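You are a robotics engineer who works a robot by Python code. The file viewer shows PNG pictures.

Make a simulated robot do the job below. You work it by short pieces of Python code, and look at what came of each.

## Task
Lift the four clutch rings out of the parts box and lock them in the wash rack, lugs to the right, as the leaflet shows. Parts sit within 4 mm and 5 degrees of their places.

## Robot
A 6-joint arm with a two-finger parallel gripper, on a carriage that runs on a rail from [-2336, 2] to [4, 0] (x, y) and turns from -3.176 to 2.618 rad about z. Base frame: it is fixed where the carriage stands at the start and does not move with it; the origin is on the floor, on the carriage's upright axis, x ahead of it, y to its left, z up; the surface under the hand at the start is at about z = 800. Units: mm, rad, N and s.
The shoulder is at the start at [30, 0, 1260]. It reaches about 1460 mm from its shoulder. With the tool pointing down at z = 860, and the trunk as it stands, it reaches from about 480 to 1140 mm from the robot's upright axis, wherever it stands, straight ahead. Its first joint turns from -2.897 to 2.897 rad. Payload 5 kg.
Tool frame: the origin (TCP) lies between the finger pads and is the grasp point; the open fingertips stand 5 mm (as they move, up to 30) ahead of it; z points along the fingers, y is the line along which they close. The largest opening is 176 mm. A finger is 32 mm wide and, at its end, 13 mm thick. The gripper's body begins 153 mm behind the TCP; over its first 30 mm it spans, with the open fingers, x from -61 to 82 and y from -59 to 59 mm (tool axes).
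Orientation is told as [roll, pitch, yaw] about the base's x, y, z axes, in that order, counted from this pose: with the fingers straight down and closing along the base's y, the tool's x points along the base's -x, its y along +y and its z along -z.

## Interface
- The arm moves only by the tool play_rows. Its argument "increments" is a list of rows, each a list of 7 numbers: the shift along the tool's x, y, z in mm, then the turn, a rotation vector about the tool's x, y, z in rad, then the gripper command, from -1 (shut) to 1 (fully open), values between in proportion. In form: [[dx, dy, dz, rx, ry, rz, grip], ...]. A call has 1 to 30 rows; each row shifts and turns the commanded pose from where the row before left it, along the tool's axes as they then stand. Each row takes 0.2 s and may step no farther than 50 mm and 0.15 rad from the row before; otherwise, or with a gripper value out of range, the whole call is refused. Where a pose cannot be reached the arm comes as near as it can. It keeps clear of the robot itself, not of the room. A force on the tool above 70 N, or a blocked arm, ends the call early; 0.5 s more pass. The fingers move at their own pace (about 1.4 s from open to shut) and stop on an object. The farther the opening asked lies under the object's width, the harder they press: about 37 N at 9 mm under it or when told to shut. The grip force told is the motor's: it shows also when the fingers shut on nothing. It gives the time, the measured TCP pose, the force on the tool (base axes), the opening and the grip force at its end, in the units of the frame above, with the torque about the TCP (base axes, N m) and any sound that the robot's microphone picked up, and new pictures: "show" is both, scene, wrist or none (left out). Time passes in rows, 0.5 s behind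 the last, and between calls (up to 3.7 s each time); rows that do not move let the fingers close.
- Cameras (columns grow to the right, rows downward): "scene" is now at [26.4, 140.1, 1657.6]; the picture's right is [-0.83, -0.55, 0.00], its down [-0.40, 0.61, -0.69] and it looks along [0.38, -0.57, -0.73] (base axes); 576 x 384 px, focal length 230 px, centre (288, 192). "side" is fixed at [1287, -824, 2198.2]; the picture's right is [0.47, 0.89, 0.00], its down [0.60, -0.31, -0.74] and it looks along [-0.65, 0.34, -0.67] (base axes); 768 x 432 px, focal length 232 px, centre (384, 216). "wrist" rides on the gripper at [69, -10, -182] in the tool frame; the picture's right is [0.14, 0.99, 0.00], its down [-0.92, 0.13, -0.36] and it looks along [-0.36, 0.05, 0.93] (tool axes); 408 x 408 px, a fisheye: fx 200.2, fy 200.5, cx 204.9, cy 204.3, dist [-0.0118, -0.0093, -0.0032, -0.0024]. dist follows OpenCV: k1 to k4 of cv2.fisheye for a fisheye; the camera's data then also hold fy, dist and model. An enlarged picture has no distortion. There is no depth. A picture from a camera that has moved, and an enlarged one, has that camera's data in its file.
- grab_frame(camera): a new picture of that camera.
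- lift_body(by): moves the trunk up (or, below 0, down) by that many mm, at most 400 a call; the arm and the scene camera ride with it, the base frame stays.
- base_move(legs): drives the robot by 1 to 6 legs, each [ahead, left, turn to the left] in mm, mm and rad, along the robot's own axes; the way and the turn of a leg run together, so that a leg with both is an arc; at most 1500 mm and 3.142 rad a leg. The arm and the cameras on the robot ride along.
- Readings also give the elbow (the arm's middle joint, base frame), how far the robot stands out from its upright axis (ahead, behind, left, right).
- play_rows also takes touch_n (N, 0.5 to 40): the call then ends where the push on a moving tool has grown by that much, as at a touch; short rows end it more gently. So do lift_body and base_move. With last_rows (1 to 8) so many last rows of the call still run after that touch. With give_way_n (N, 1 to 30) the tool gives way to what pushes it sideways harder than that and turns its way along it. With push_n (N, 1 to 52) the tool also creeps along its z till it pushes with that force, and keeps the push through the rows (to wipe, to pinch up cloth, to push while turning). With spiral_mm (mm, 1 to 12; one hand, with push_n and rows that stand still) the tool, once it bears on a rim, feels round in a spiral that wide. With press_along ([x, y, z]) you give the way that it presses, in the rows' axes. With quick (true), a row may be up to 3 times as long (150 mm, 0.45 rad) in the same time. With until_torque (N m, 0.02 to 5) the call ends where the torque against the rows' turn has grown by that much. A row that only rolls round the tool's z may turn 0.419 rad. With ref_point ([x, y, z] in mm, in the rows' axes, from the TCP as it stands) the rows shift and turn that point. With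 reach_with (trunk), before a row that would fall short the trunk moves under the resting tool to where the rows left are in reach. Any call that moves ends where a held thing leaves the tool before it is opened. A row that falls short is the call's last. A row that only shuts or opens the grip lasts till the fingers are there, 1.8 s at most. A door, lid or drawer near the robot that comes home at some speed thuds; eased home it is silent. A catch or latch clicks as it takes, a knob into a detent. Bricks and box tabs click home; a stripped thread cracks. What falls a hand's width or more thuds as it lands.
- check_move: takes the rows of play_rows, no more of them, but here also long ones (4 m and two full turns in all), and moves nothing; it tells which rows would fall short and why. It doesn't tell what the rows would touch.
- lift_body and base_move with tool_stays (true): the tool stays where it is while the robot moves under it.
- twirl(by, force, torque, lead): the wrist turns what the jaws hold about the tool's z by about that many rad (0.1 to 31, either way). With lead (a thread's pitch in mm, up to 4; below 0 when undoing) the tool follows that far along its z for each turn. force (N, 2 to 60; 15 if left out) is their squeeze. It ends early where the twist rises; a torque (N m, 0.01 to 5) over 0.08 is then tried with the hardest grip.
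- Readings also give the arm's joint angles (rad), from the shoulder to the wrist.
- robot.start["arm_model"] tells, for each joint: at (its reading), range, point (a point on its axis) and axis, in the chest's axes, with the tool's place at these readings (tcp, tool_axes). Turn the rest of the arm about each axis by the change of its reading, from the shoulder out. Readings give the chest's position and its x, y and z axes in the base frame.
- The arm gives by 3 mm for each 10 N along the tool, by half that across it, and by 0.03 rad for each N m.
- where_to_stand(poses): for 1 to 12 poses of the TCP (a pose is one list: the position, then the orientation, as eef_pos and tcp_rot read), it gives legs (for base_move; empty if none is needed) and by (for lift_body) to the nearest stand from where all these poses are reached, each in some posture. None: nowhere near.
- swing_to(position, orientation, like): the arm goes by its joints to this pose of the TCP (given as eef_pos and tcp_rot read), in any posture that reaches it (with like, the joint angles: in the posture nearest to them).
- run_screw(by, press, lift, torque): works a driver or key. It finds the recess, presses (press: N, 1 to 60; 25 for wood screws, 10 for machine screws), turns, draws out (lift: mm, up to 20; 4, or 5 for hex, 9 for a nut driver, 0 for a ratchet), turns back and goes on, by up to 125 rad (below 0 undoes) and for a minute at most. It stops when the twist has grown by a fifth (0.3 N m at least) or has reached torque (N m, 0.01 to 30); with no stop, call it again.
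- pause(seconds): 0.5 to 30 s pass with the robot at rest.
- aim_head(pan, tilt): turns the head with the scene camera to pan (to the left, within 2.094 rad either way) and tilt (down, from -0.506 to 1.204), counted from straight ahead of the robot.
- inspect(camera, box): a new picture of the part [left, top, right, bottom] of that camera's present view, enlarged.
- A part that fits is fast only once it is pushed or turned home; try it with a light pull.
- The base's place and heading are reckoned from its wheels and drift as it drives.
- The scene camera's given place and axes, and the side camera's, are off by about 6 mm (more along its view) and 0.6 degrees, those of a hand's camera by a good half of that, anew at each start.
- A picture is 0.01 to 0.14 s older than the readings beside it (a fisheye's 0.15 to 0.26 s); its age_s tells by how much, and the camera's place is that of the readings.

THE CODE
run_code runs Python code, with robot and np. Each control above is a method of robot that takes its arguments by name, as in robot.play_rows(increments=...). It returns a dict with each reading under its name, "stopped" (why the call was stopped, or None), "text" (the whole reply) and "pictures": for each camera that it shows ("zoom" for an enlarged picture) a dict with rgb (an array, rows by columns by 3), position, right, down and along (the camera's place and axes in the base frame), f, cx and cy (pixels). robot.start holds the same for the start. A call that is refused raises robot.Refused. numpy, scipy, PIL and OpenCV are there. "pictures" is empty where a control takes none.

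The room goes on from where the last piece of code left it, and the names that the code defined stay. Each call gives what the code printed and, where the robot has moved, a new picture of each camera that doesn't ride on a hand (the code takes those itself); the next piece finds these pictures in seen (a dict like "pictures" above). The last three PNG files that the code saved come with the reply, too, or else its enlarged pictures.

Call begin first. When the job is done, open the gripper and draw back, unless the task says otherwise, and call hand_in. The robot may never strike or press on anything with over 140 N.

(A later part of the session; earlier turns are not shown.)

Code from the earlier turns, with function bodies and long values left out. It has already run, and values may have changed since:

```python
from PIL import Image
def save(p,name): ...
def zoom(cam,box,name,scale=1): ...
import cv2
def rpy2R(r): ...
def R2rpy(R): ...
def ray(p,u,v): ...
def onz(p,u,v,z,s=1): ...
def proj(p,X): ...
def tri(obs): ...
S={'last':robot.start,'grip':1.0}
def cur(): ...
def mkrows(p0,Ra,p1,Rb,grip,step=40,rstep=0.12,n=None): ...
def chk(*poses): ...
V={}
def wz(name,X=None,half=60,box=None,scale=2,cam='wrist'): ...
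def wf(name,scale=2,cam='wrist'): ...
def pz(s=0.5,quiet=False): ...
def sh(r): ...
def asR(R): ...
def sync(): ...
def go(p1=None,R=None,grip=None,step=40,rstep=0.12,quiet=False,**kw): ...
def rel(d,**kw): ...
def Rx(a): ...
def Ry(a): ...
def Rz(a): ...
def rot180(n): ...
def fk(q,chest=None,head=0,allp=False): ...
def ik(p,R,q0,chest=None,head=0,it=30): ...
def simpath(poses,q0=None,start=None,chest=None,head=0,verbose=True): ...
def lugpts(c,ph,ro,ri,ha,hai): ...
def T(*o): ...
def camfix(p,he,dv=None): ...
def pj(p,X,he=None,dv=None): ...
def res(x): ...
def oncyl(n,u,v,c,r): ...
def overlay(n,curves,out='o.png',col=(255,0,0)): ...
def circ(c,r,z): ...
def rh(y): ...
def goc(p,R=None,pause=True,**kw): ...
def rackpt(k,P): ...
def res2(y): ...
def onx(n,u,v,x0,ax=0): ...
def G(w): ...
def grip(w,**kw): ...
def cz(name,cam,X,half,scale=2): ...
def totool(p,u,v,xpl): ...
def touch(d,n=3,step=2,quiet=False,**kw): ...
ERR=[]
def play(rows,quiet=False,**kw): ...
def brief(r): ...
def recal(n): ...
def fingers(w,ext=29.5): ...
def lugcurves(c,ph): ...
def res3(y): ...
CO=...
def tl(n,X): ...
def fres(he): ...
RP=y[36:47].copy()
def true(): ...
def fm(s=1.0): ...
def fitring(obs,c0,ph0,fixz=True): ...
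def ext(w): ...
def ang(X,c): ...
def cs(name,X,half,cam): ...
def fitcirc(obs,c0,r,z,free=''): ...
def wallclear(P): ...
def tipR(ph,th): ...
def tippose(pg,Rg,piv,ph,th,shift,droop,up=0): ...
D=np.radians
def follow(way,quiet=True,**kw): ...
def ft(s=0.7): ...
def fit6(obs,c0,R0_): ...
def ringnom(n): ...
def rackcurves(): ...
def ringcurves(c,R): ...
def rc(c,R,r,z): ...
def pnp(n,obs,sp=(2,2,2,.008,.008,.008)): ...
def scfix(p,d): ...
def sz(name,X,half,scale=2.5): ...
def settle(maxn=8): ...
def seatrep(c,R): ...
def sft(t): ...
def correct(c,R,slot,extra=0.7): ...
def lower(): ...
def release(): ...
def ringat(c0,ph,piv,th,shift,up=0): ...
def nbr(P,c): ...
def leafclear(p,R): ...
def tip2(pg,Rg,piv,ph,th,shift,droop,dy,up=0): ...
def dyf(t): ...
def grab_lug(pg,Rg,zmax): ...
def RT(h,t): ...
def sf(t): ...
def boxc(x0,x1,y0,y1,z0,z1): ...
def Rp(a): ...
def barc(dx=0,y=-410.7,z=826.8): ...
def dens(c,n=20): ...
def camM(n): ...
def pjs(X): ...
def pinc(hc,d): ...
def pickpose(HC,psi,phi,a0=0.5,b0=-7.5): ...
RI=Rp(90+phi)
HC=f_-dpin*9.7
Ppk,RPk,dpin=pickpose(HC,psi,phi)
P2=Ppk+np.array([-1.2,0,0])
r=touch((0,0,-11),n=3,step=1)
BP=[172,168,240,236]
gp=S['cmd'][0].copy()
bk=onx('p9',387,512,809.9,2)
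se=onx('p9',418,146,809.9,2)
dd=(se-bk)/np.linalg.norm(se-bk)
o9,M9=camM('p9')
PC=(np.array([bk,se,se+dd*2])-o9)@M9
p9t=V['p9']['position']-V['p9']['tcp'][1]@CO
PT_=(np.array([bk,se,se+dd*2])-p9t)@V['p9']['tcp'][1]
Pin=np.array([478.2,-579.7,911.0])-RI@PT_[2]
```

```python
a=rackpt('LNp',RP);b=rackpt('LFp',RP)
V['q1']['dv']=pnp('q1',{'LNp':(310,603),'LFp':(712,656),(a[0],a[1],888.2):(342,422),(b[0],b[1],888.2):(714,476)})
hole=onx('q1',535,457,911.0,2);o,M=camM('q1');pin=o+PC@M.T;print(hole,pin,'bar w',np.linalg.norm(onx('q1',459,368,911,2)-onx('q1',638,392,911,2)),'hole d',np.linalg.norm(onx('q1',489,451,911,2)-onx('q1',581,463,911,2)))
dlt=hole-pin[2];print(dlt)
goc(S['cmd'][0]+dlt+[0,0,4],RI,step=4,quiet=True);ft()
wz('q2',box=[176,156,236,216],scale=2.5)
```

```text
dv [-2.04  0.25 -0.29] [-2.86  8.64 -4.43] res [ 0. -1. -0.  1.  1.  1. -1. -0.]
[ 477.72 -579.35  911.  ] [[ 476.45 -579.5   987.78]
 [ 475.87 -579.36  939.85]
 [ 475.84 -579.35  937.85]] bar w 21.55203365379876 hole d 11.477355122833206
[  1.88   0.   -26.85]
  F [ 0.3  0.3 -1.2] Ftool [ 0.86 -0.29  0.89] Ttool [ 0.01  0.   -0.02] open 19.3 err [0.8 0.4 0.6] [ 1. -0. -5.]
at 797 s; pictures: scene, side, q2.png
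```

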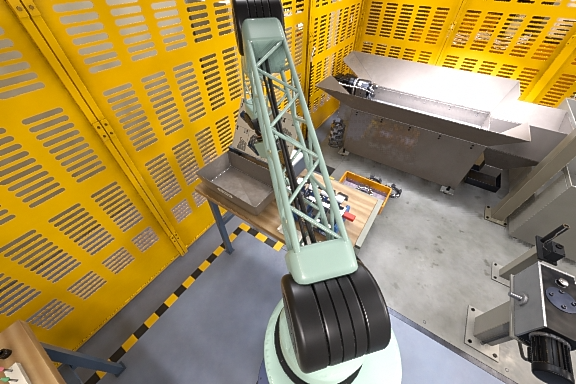

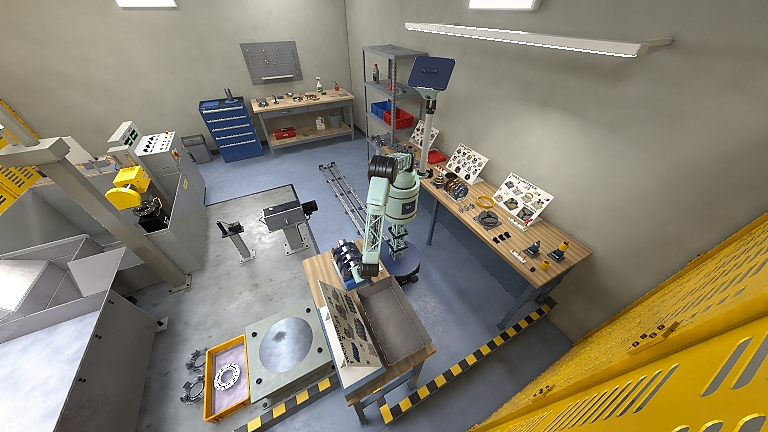

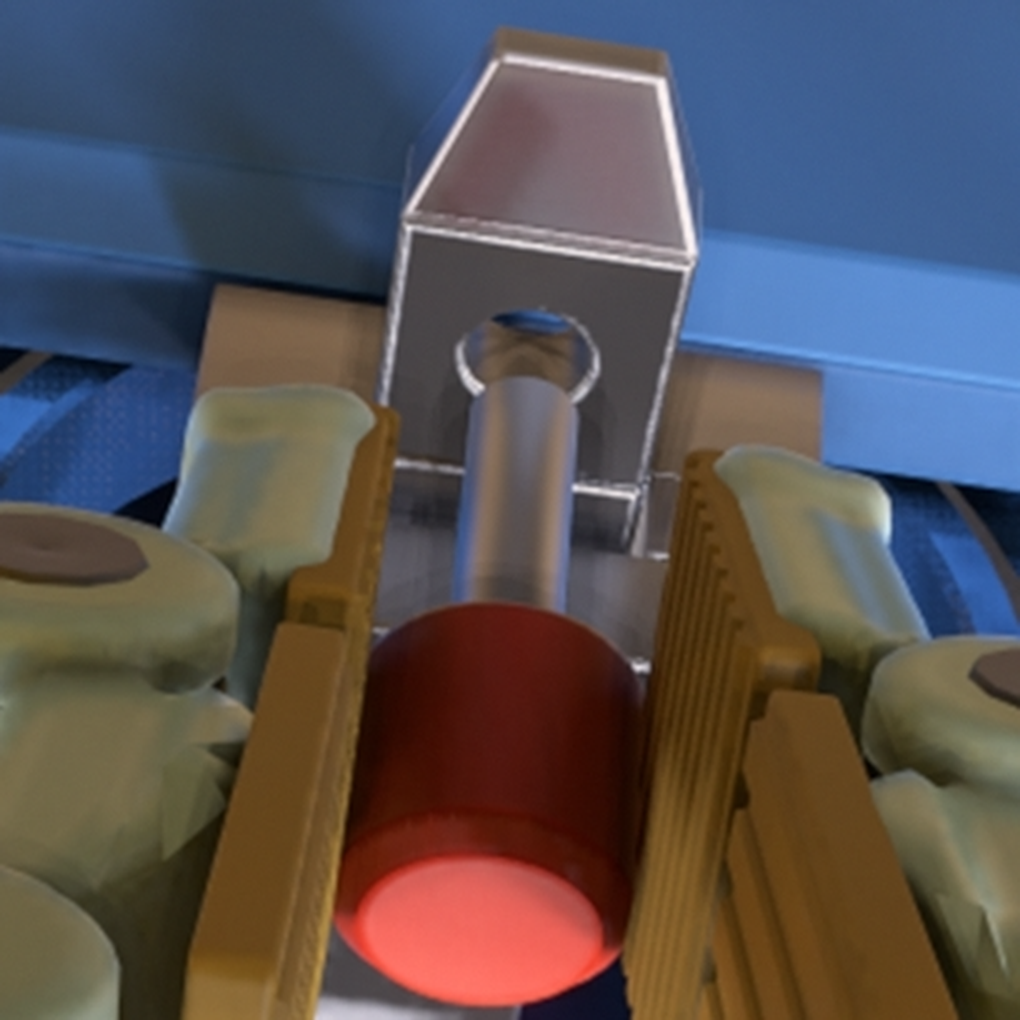

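```python
z0=S['cmd'][0][2]
r=touch((0,0,-14),n=3,step=1);r2=ft(1.0);print(r2['text'].split('\n')[4],'down',z0-S['cmd'][0][2])
wz('q3',box=[176,156,236,216],scale=2)
if not r['stopped']:
    r=touch((0,0,-16),n=3,step=1);r2=ft(1.0);print(r2['text'].split('\n')[4],'down',z0-S['cmd'][0][2])
    wz('q4',box=[176,156,236,216],scale=2.5)
```

```text
t 799.2 pos [499.5, -580.6, 963.9] err [-1.2 -0.4  0.3] [3. 1. 6.] F [-0.8, 0.3, 0.3] T [0.03, 0.04, -0.04] open 19.3 gf 36.3 stop stopped in row 11: the force on the tool changed by as much as was ask
  F [-1.4  0.7 -0.4] Ftool [-1.01 -0.71  1.05] Ttool [ 0.   -0.06  0.  ] open 19.3 err [-1.3 -0.5  0.3] [ 0. -1. -7.]
mean force: [-0.94, -0.02, -0.19] down 6.602995702113162
at 800 s; pictures: scene, side, q3.png
```

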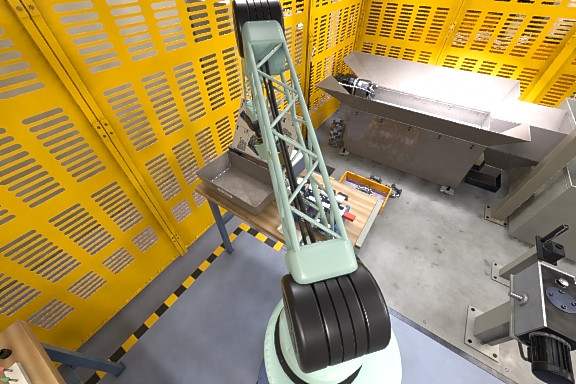

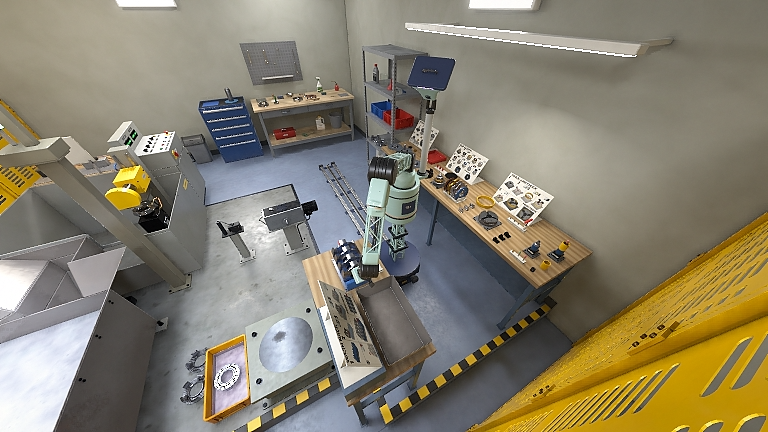

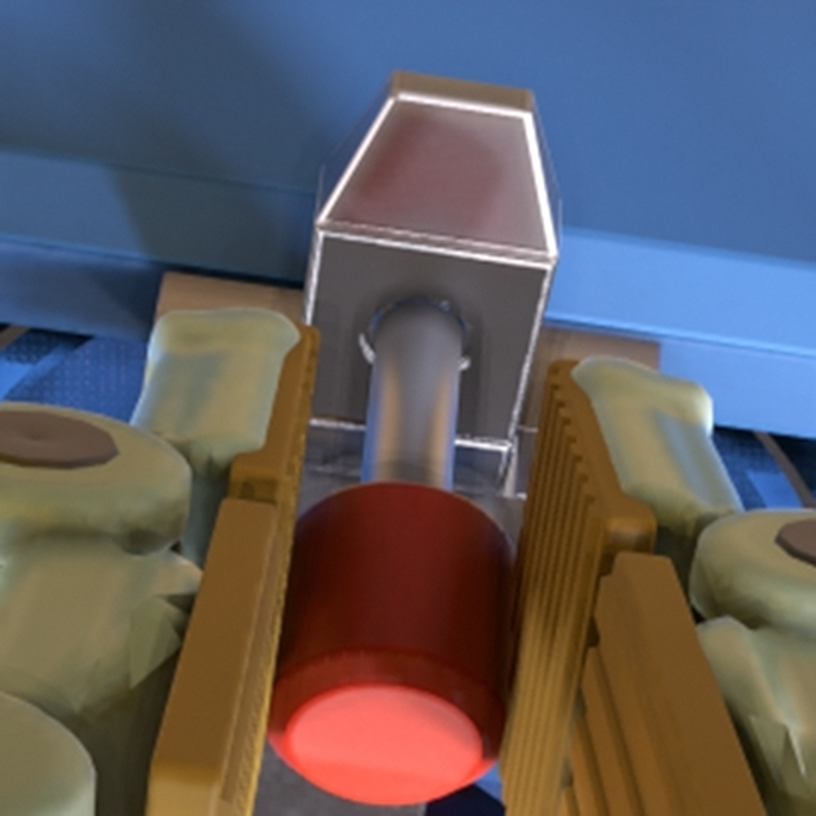

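```python
go(S['cmd'][0]+[-0.8,0,0],quiet=True)
r=touch((0,0,-10),n=4,step=1);r2=ft(1.0);print(r2['text'].split('\n')[4],'down',z0-S['cmd'][0][2])
wz('q3',box=[176,156,236,216],scale=2)
if not r['stopped']:
    r=touch((0,0,-(z0-S['cmd'][0][2])*-1-30),n=4,step=1);r2=ft(1.0);print(r2['text'].split('\n')[4],'down',z0-S['cmd'][0][2])
    wz('q4',box=[176,156,236,216],scale=2.5)
```

```text
t 802.8 pos [499.4, -581.0, 952.9] err [-0.5 -0.8 -0.7] [3. 0. 6.] F [0.2, -0.3, -0.2] T [0.05, 0.05, 0.0] open 19.3 gf 36.1 stop None
  F [ 0.4 -0.3  0.4] Ftool [ 0.14  0.3  -0.55] Ttool [-0.05 -0.   -0.01] open 19.3 err [-0.5 -0.7 -0.4] [-1. -0. -7.]
mean force: [-0.07, -0.14, -0.26] down 16.602995702113162
t 806.9 pos [497.5, -581.7, 940.7] err [-2.4 -1.5  0.5] [3. 0. 6.] F [0.4, 0.0, -0.1] T [0.0, 0.03, -0.02] open 19.3 gf 36.6 stop None
  F [-0.4 -0.4  0. ] Ftool [-0.35  0.4   0.2 ] Ttool [-0.03 -0.   -0.01] open 19.3 err [-2.5 -1.4  0.1] [-1. -0. -7.]
mean force: [0.04, 0.22, 0.01] down 30.00000000000034
at 808 s; pictures: scene, side, q3.png, q4.png
```

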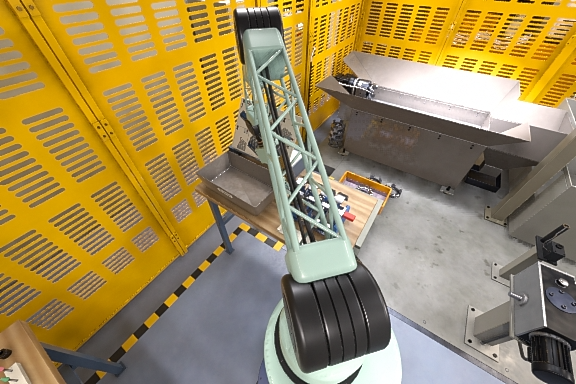

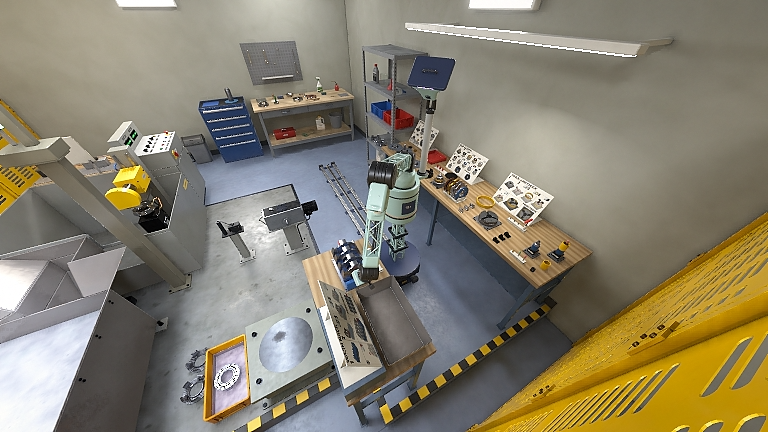

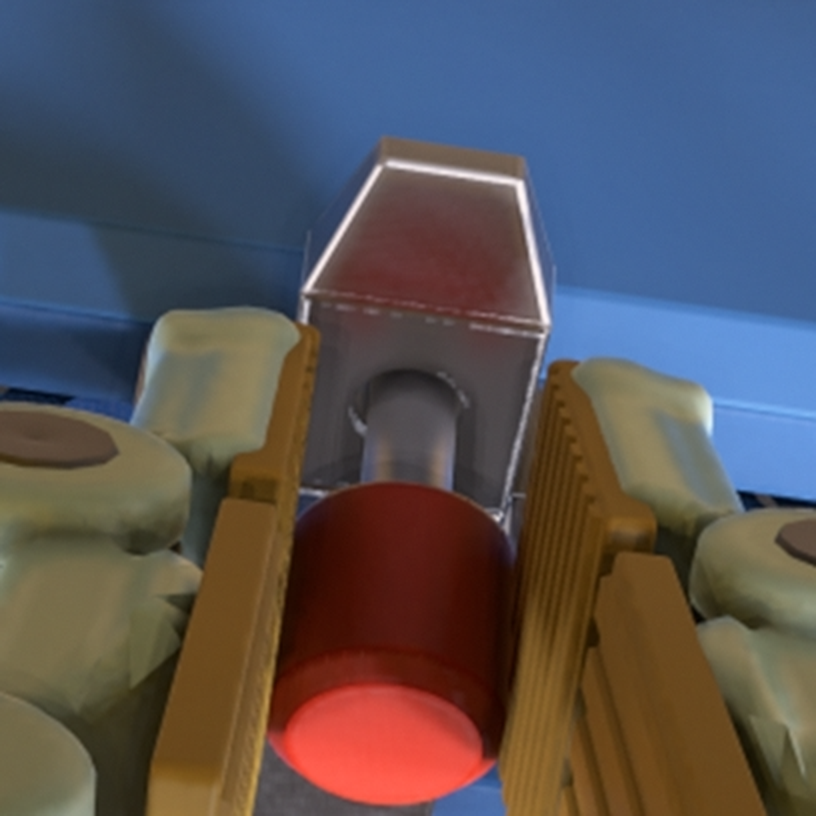

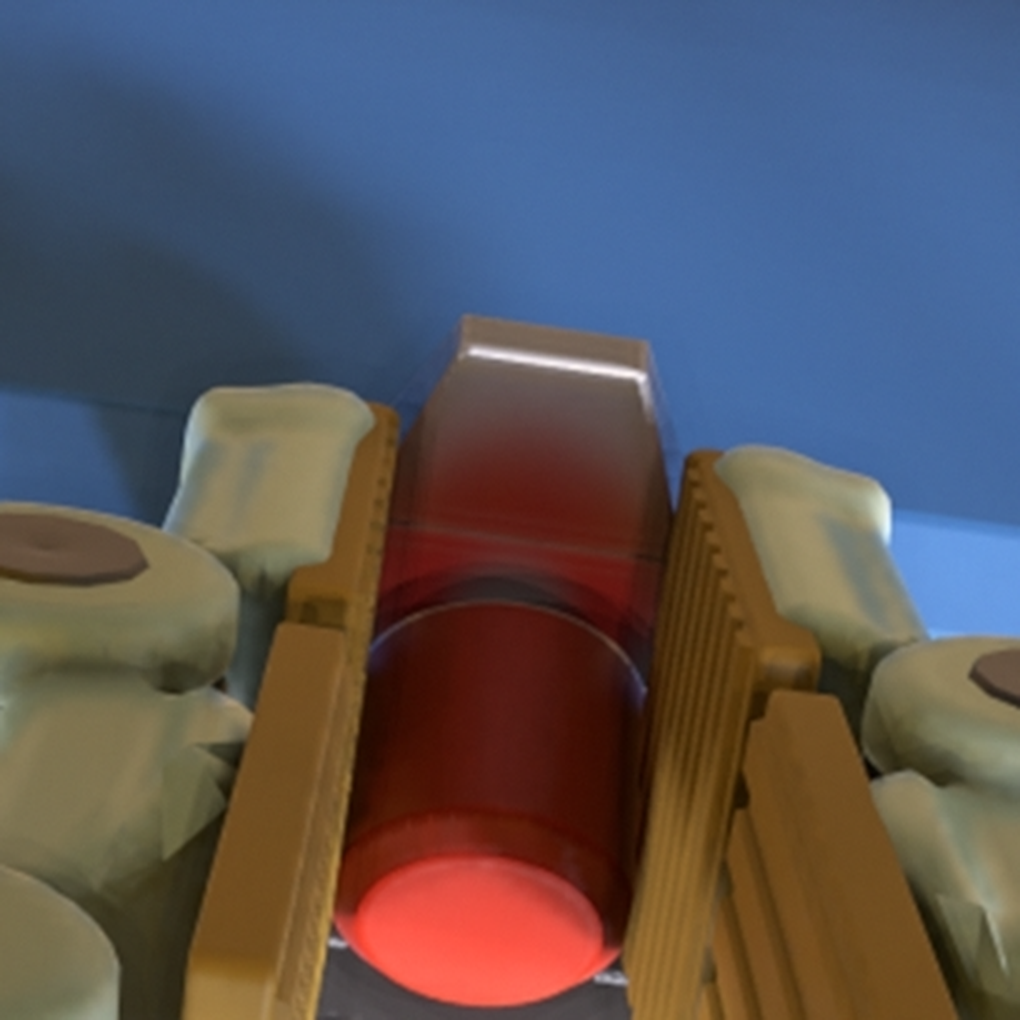

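```python
r=touch((0,0,-6),n=3,step=0.7);r2=ft(1.0);print(r2['text'].split('\n')[4],'down',z0-S['cmd'][0][2])
grip(25,quiet=True);r2=ft(1.0);print(r2['text'])
grip(36,quiet=True)
wz('q5',box=[176,156,236,216],scale=2)
goc(S['cmd'][0]+[8,0,40],RI,step=6,quiet=True);ft()
wz('q6',(475,-579.7,915),40,scale=2.5)
```

```text
t 809.2 pos [499.4, -580.1, 940.0] err [-0.5  0.1  0.3] [3. 0. 6.] F [-0.2, 0.3, 0.2] T [-0.02, 0.03, -0.04] open 19.3 gf 37.1 stop stopped in row 4: the force on the tool changed by as much as was aske
  F [-0.4  0.5 -0.8] Ftool [ 0.06 -0.5   0.89] Ttool [ 0.01 -0.02  0.  ] open 19.3 err [-0.5  0.1  0.4] [-1. -0. -7.]
mean force: [-0.08, 0.08, 0.05] down 30.454235509527052
  F [ 0.2  0.3 -1.1] Ftool [ 0.73 -0.3   0.85] Ttool [-0.02  0.02 -0.02] open 24.0 err [-0.5 -0.   0.3] [-1. -0. -7.]
t: 812.0
eef_pos: [499.4, -580.2, 940.0]
tcp_rot: [-0.003, -0.524, -3.134]
wrist_force: [0.2, 0.3, -1.1]
mean force: [-0.36, 0.18, -0.06]
ft_torque: [-0.01, -0.02, 0.03]
opening: 24.0
gripper_force: 0.1
joint angles: [0.74, 1.107, 0.0, 1.55, -0.431, 0.935, 2.735]
elbow: [474.5, -404.4, 1624.8]
trunk travel left (down, up): [-340.0, 10.0]
robot x, y, heading: [-2.8, -2.3, -0.006]
stands out: [732.0, 2566.0, 328.0, 643.0]
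chest position: [-0.6, -0.2, 1372.8]
chest axes: [[1.0, 0.0, 0.0], [0.0, 1.0, 0.0], [0.0, 0.0, 1.0]]
head pan, tilt: [-0.984, 0.815]
  F [-0.6 -1.  -0.4] Ftool [-0.33  1.    0.65] Ttool [-0.03 -0.05 -0.01] open 35.5 err [-1.2 -0.1 -0.6] [ 0. -1. -7.]
at 816 s; pictures: scene, side, q5.png, q6.png
```

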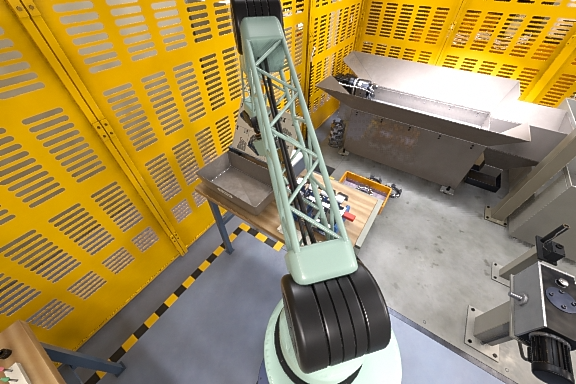

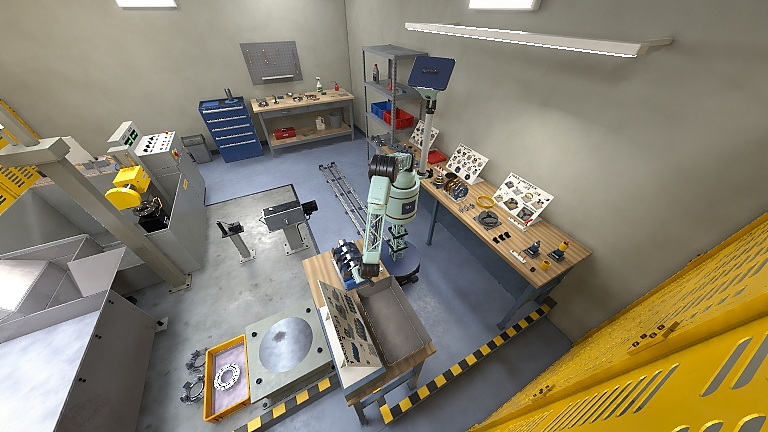

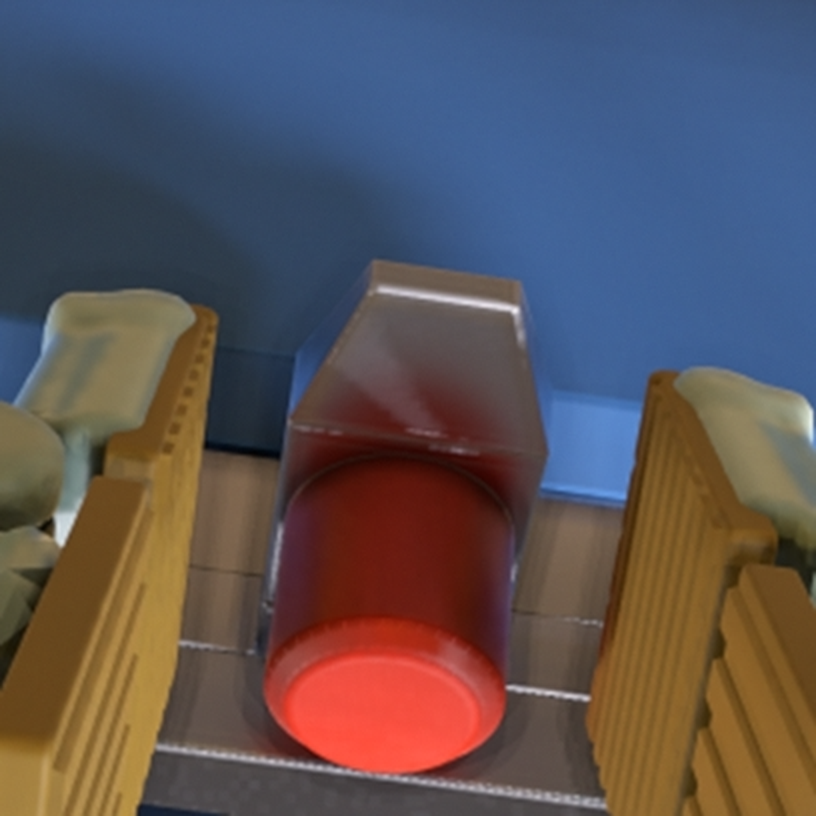

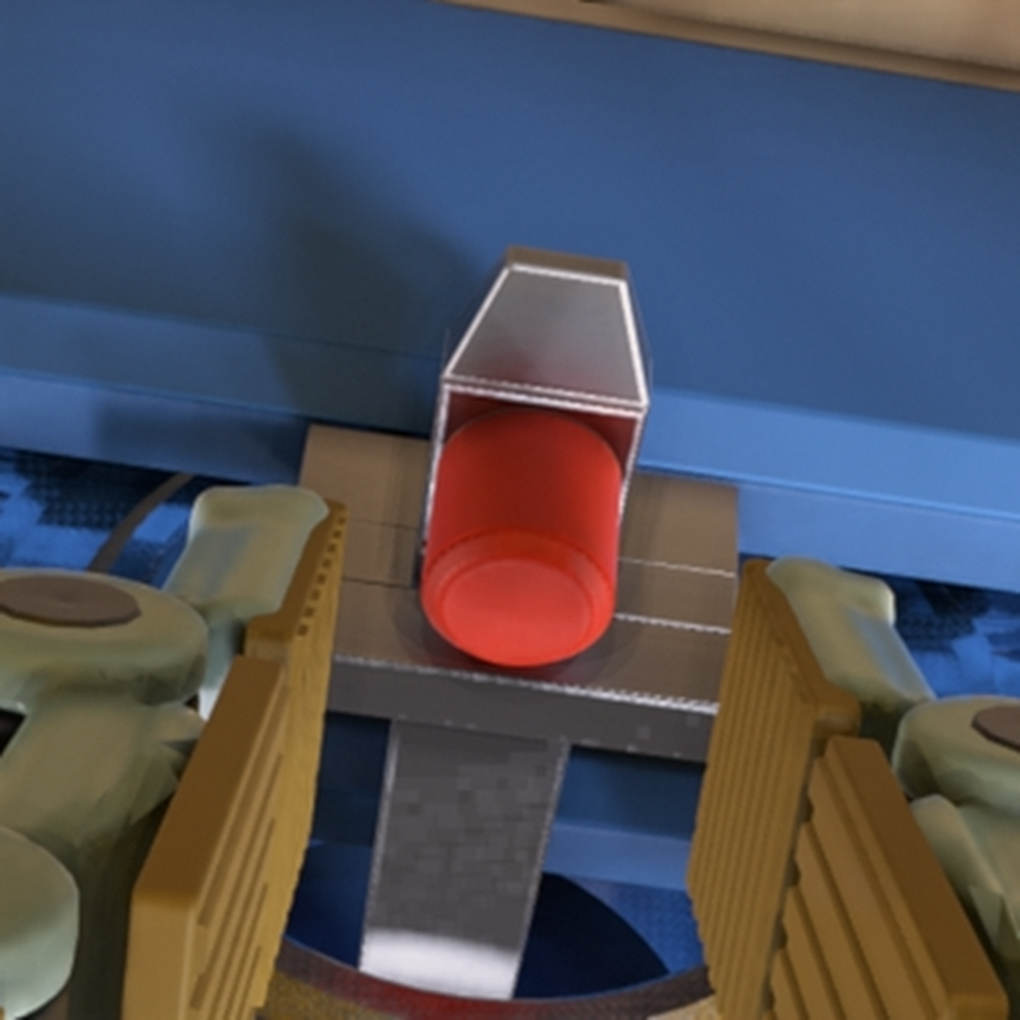

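```python
goc(Pin+[0,0,150],RI,step=15,quiet=True)
grip(110,quiet=True)
follow([((300,-620,1130),Rp(60))],step=10,rstep=0.035)
follow([((60,-600,1120),Rp(45))],step=25,rstep=0.08);pz(0.8,True)
wz('f0',(300,-579.7,950),70,scale=2.5)
follow([((-150,-620,1100),Rp(45))],step=25,rstep=0.08);grip(176,quiet=True);pz(1.5,True)
sz('f1',(320,-579.7,900),36,scale=2.5)
cz('f2','side',(380,-579.7,900),22,scale=1.9)
sz('f3',(770,-740,1040),42,scale=2.5)
```

```text
at 834 s; pictures: scene, side, f1.png, f2.png, f3.png
```

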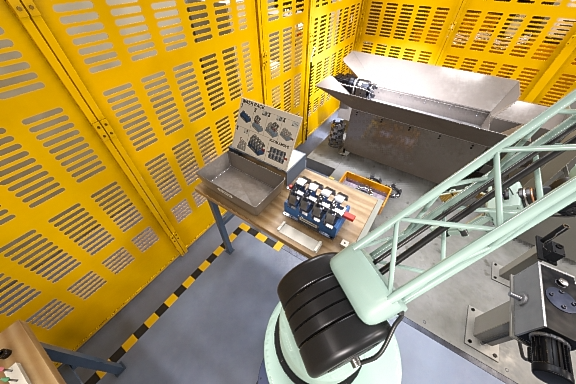

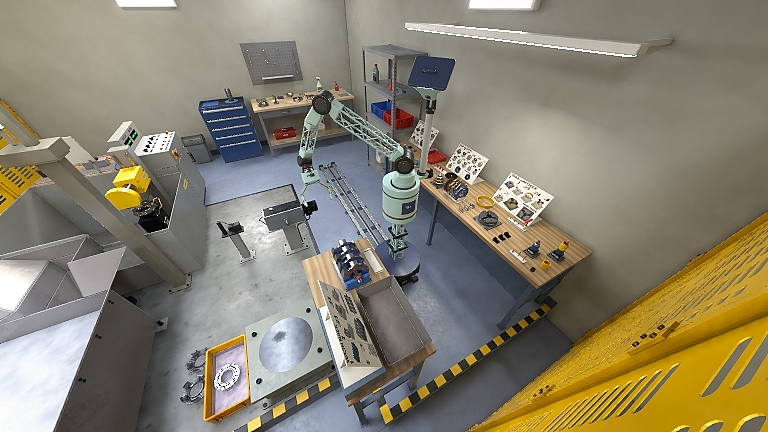

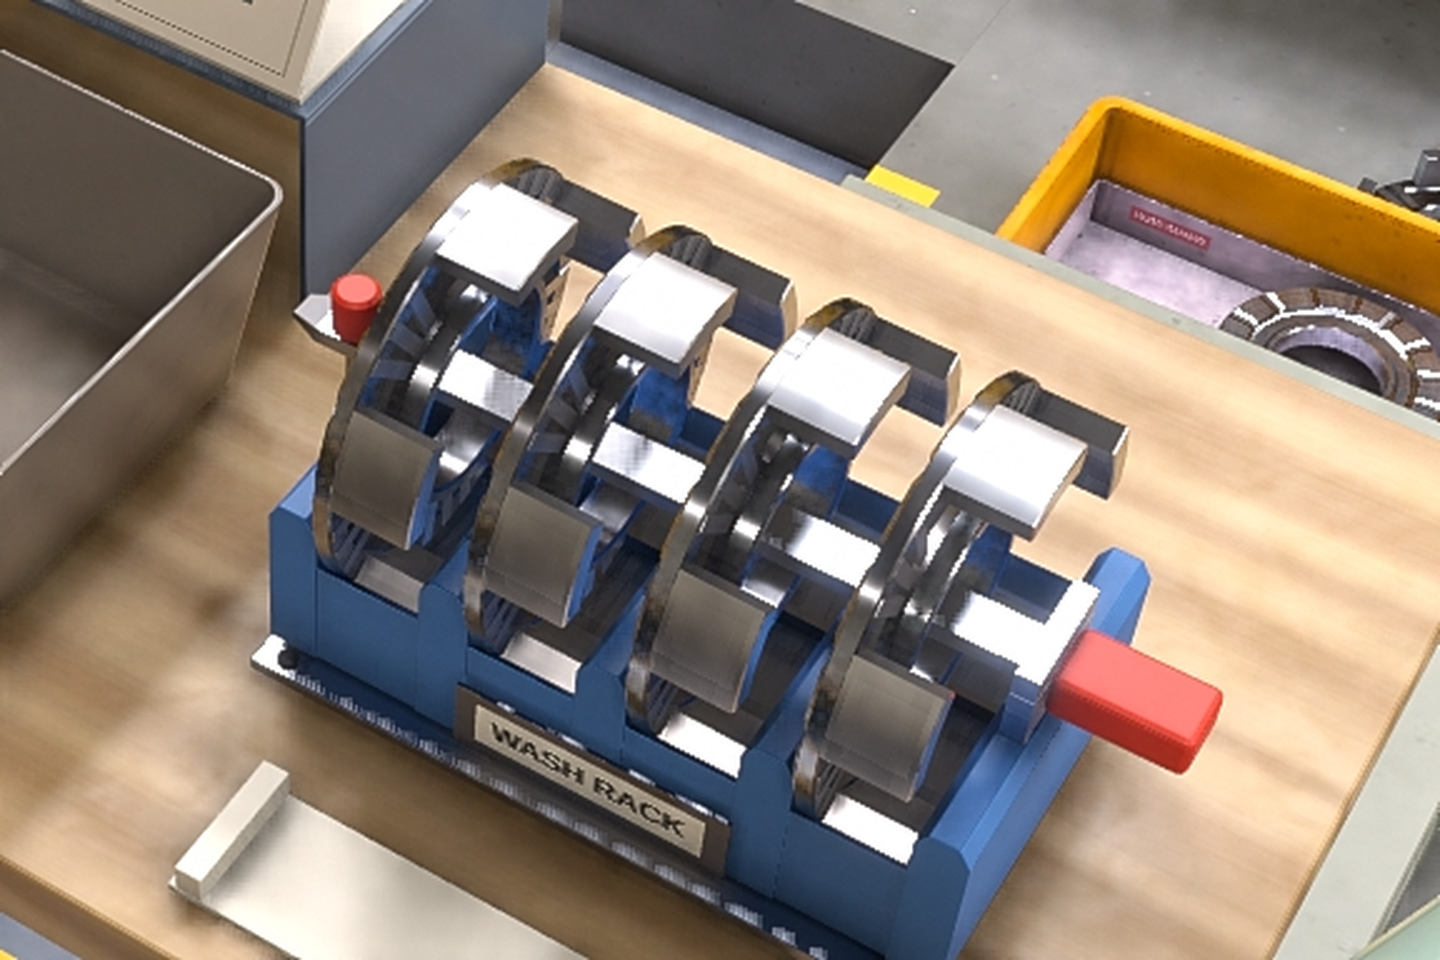

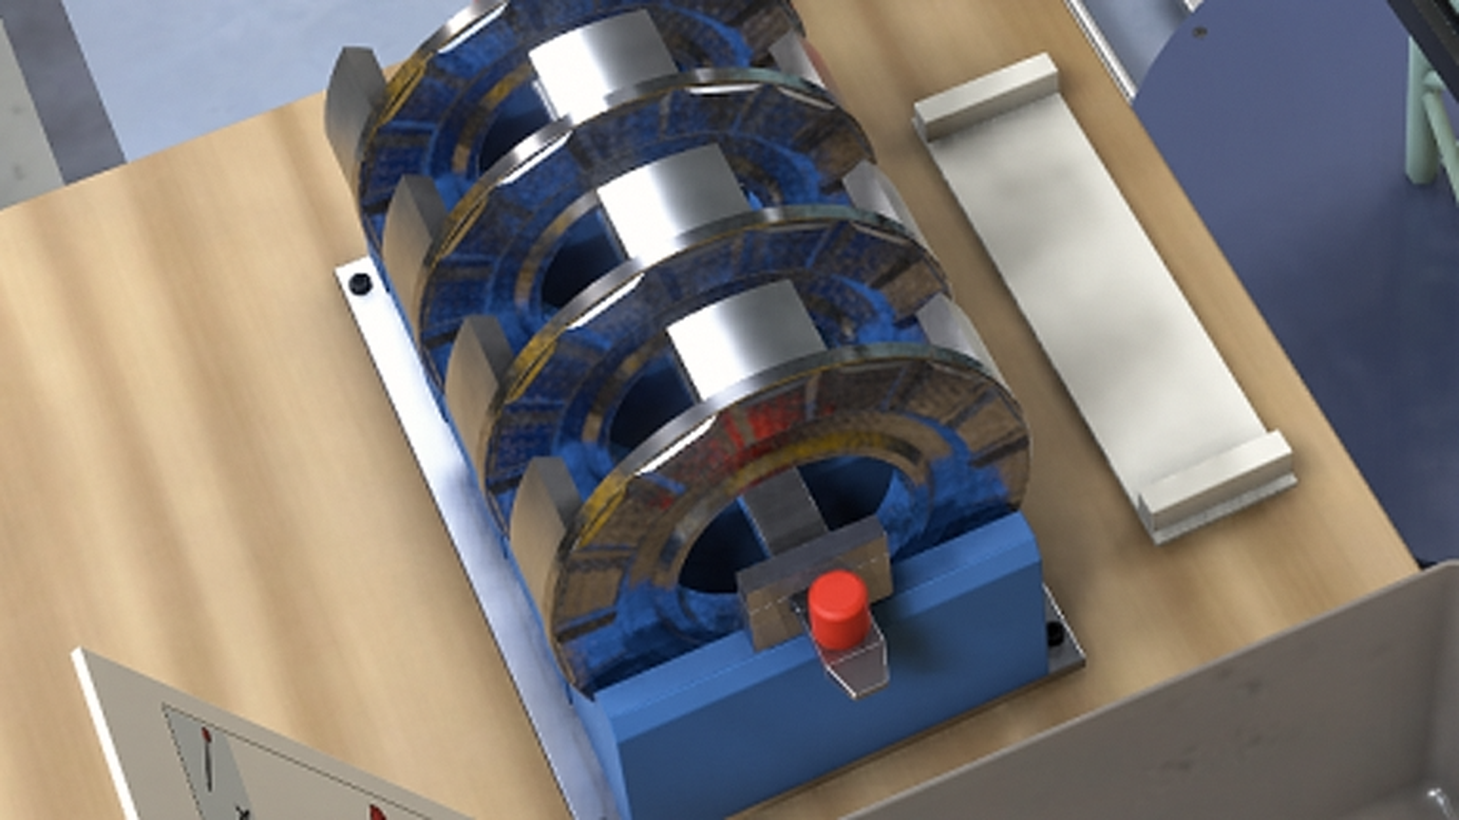

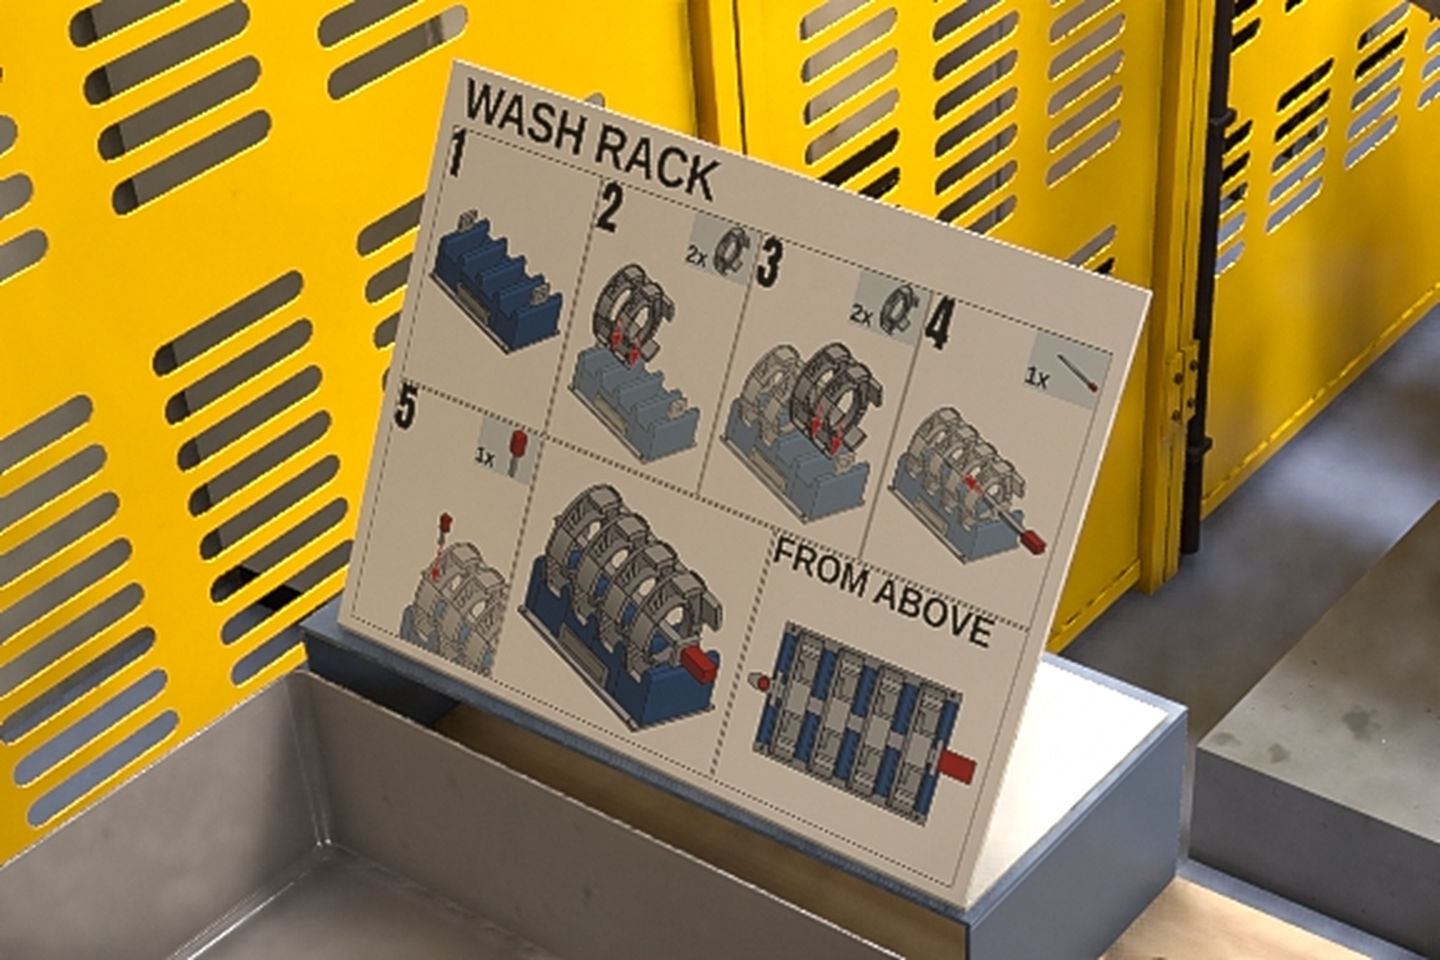

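```python
q=V['f1'];s=q['s']
E=np.array([rackpt(k,RP) for k in('RNm','RFp','RFm')]);obs=np.array([(1046,678),(1075,578),(1099,591)])
o2=(obs-((proj(q,E)+.5)*s-.5));print(o2);o2=o2.mean(0)
im=np.array(Image.open('f1.png').convert('RGB')).copy();t=np.linspace(-1.7,1.7,60);u=np.linspace(0,6.283,40)
cur_=[np.c_[np.full(60,x),-579.7+86*np.sin(t),907.5+86*np.cos(t)] for x in(400.5,332,263.6,195.1)]
cur_+=[np.c_[478+9.8*np.cos(u),-579.5+9.8*np.sin(u),np.full(40,z)] for z in(911,929)]
for c in cur_:
    U=(proj(q,c)+.5)*s-.5+o2;cv2.polylines(im,[np.round(U*8).astype(np.int32)],False,(0,255,0),1,cv2.LINE_AA,3)
Image.fromarray(im).save('f1o.png');print(S['last']['text'][:200])
```

```text
[[ 5.29 -9.93]
 [-0.92 -4.29]
 [-1.47 -2.64]]
t: 834.2
eef_pos: [-151.7, -622.2, 1098.7]
tcp_rot: [-0.007, 0.787, 3.14]
wrist_force: [0.6, 1.2, -0.8]
mean force: [-0.25, -0.01, 0.09]
ft_torque: [0.02, 0.03, -0.03]
opening: 175.4
gripper_force: 0.
at 834 s; pictures: f1o.png
```

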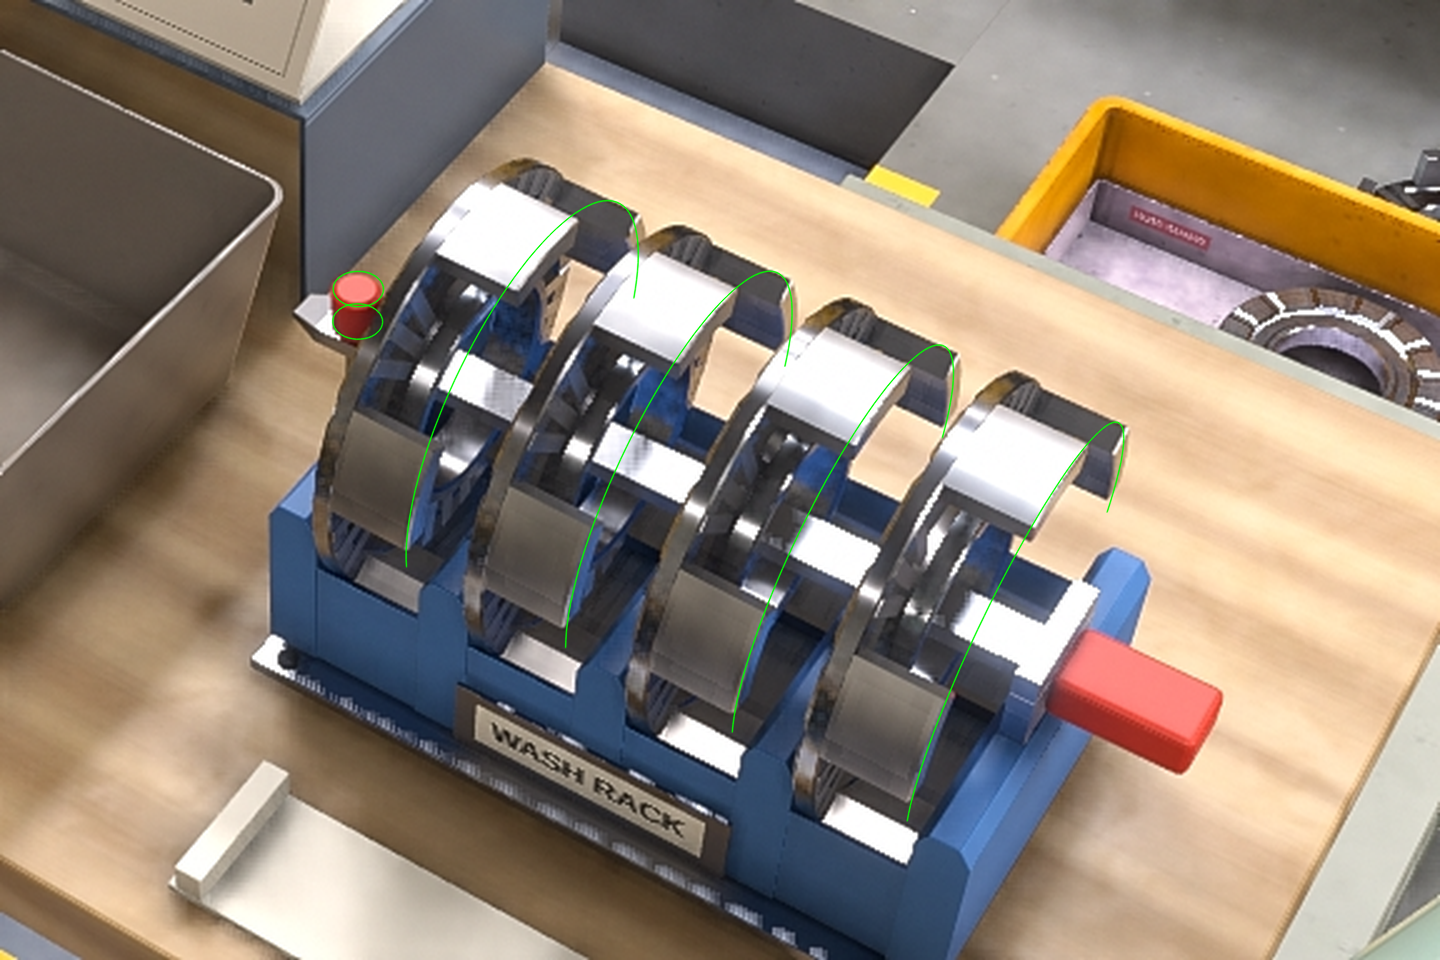

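Request:
hand_in()

```text
Handed in.
```

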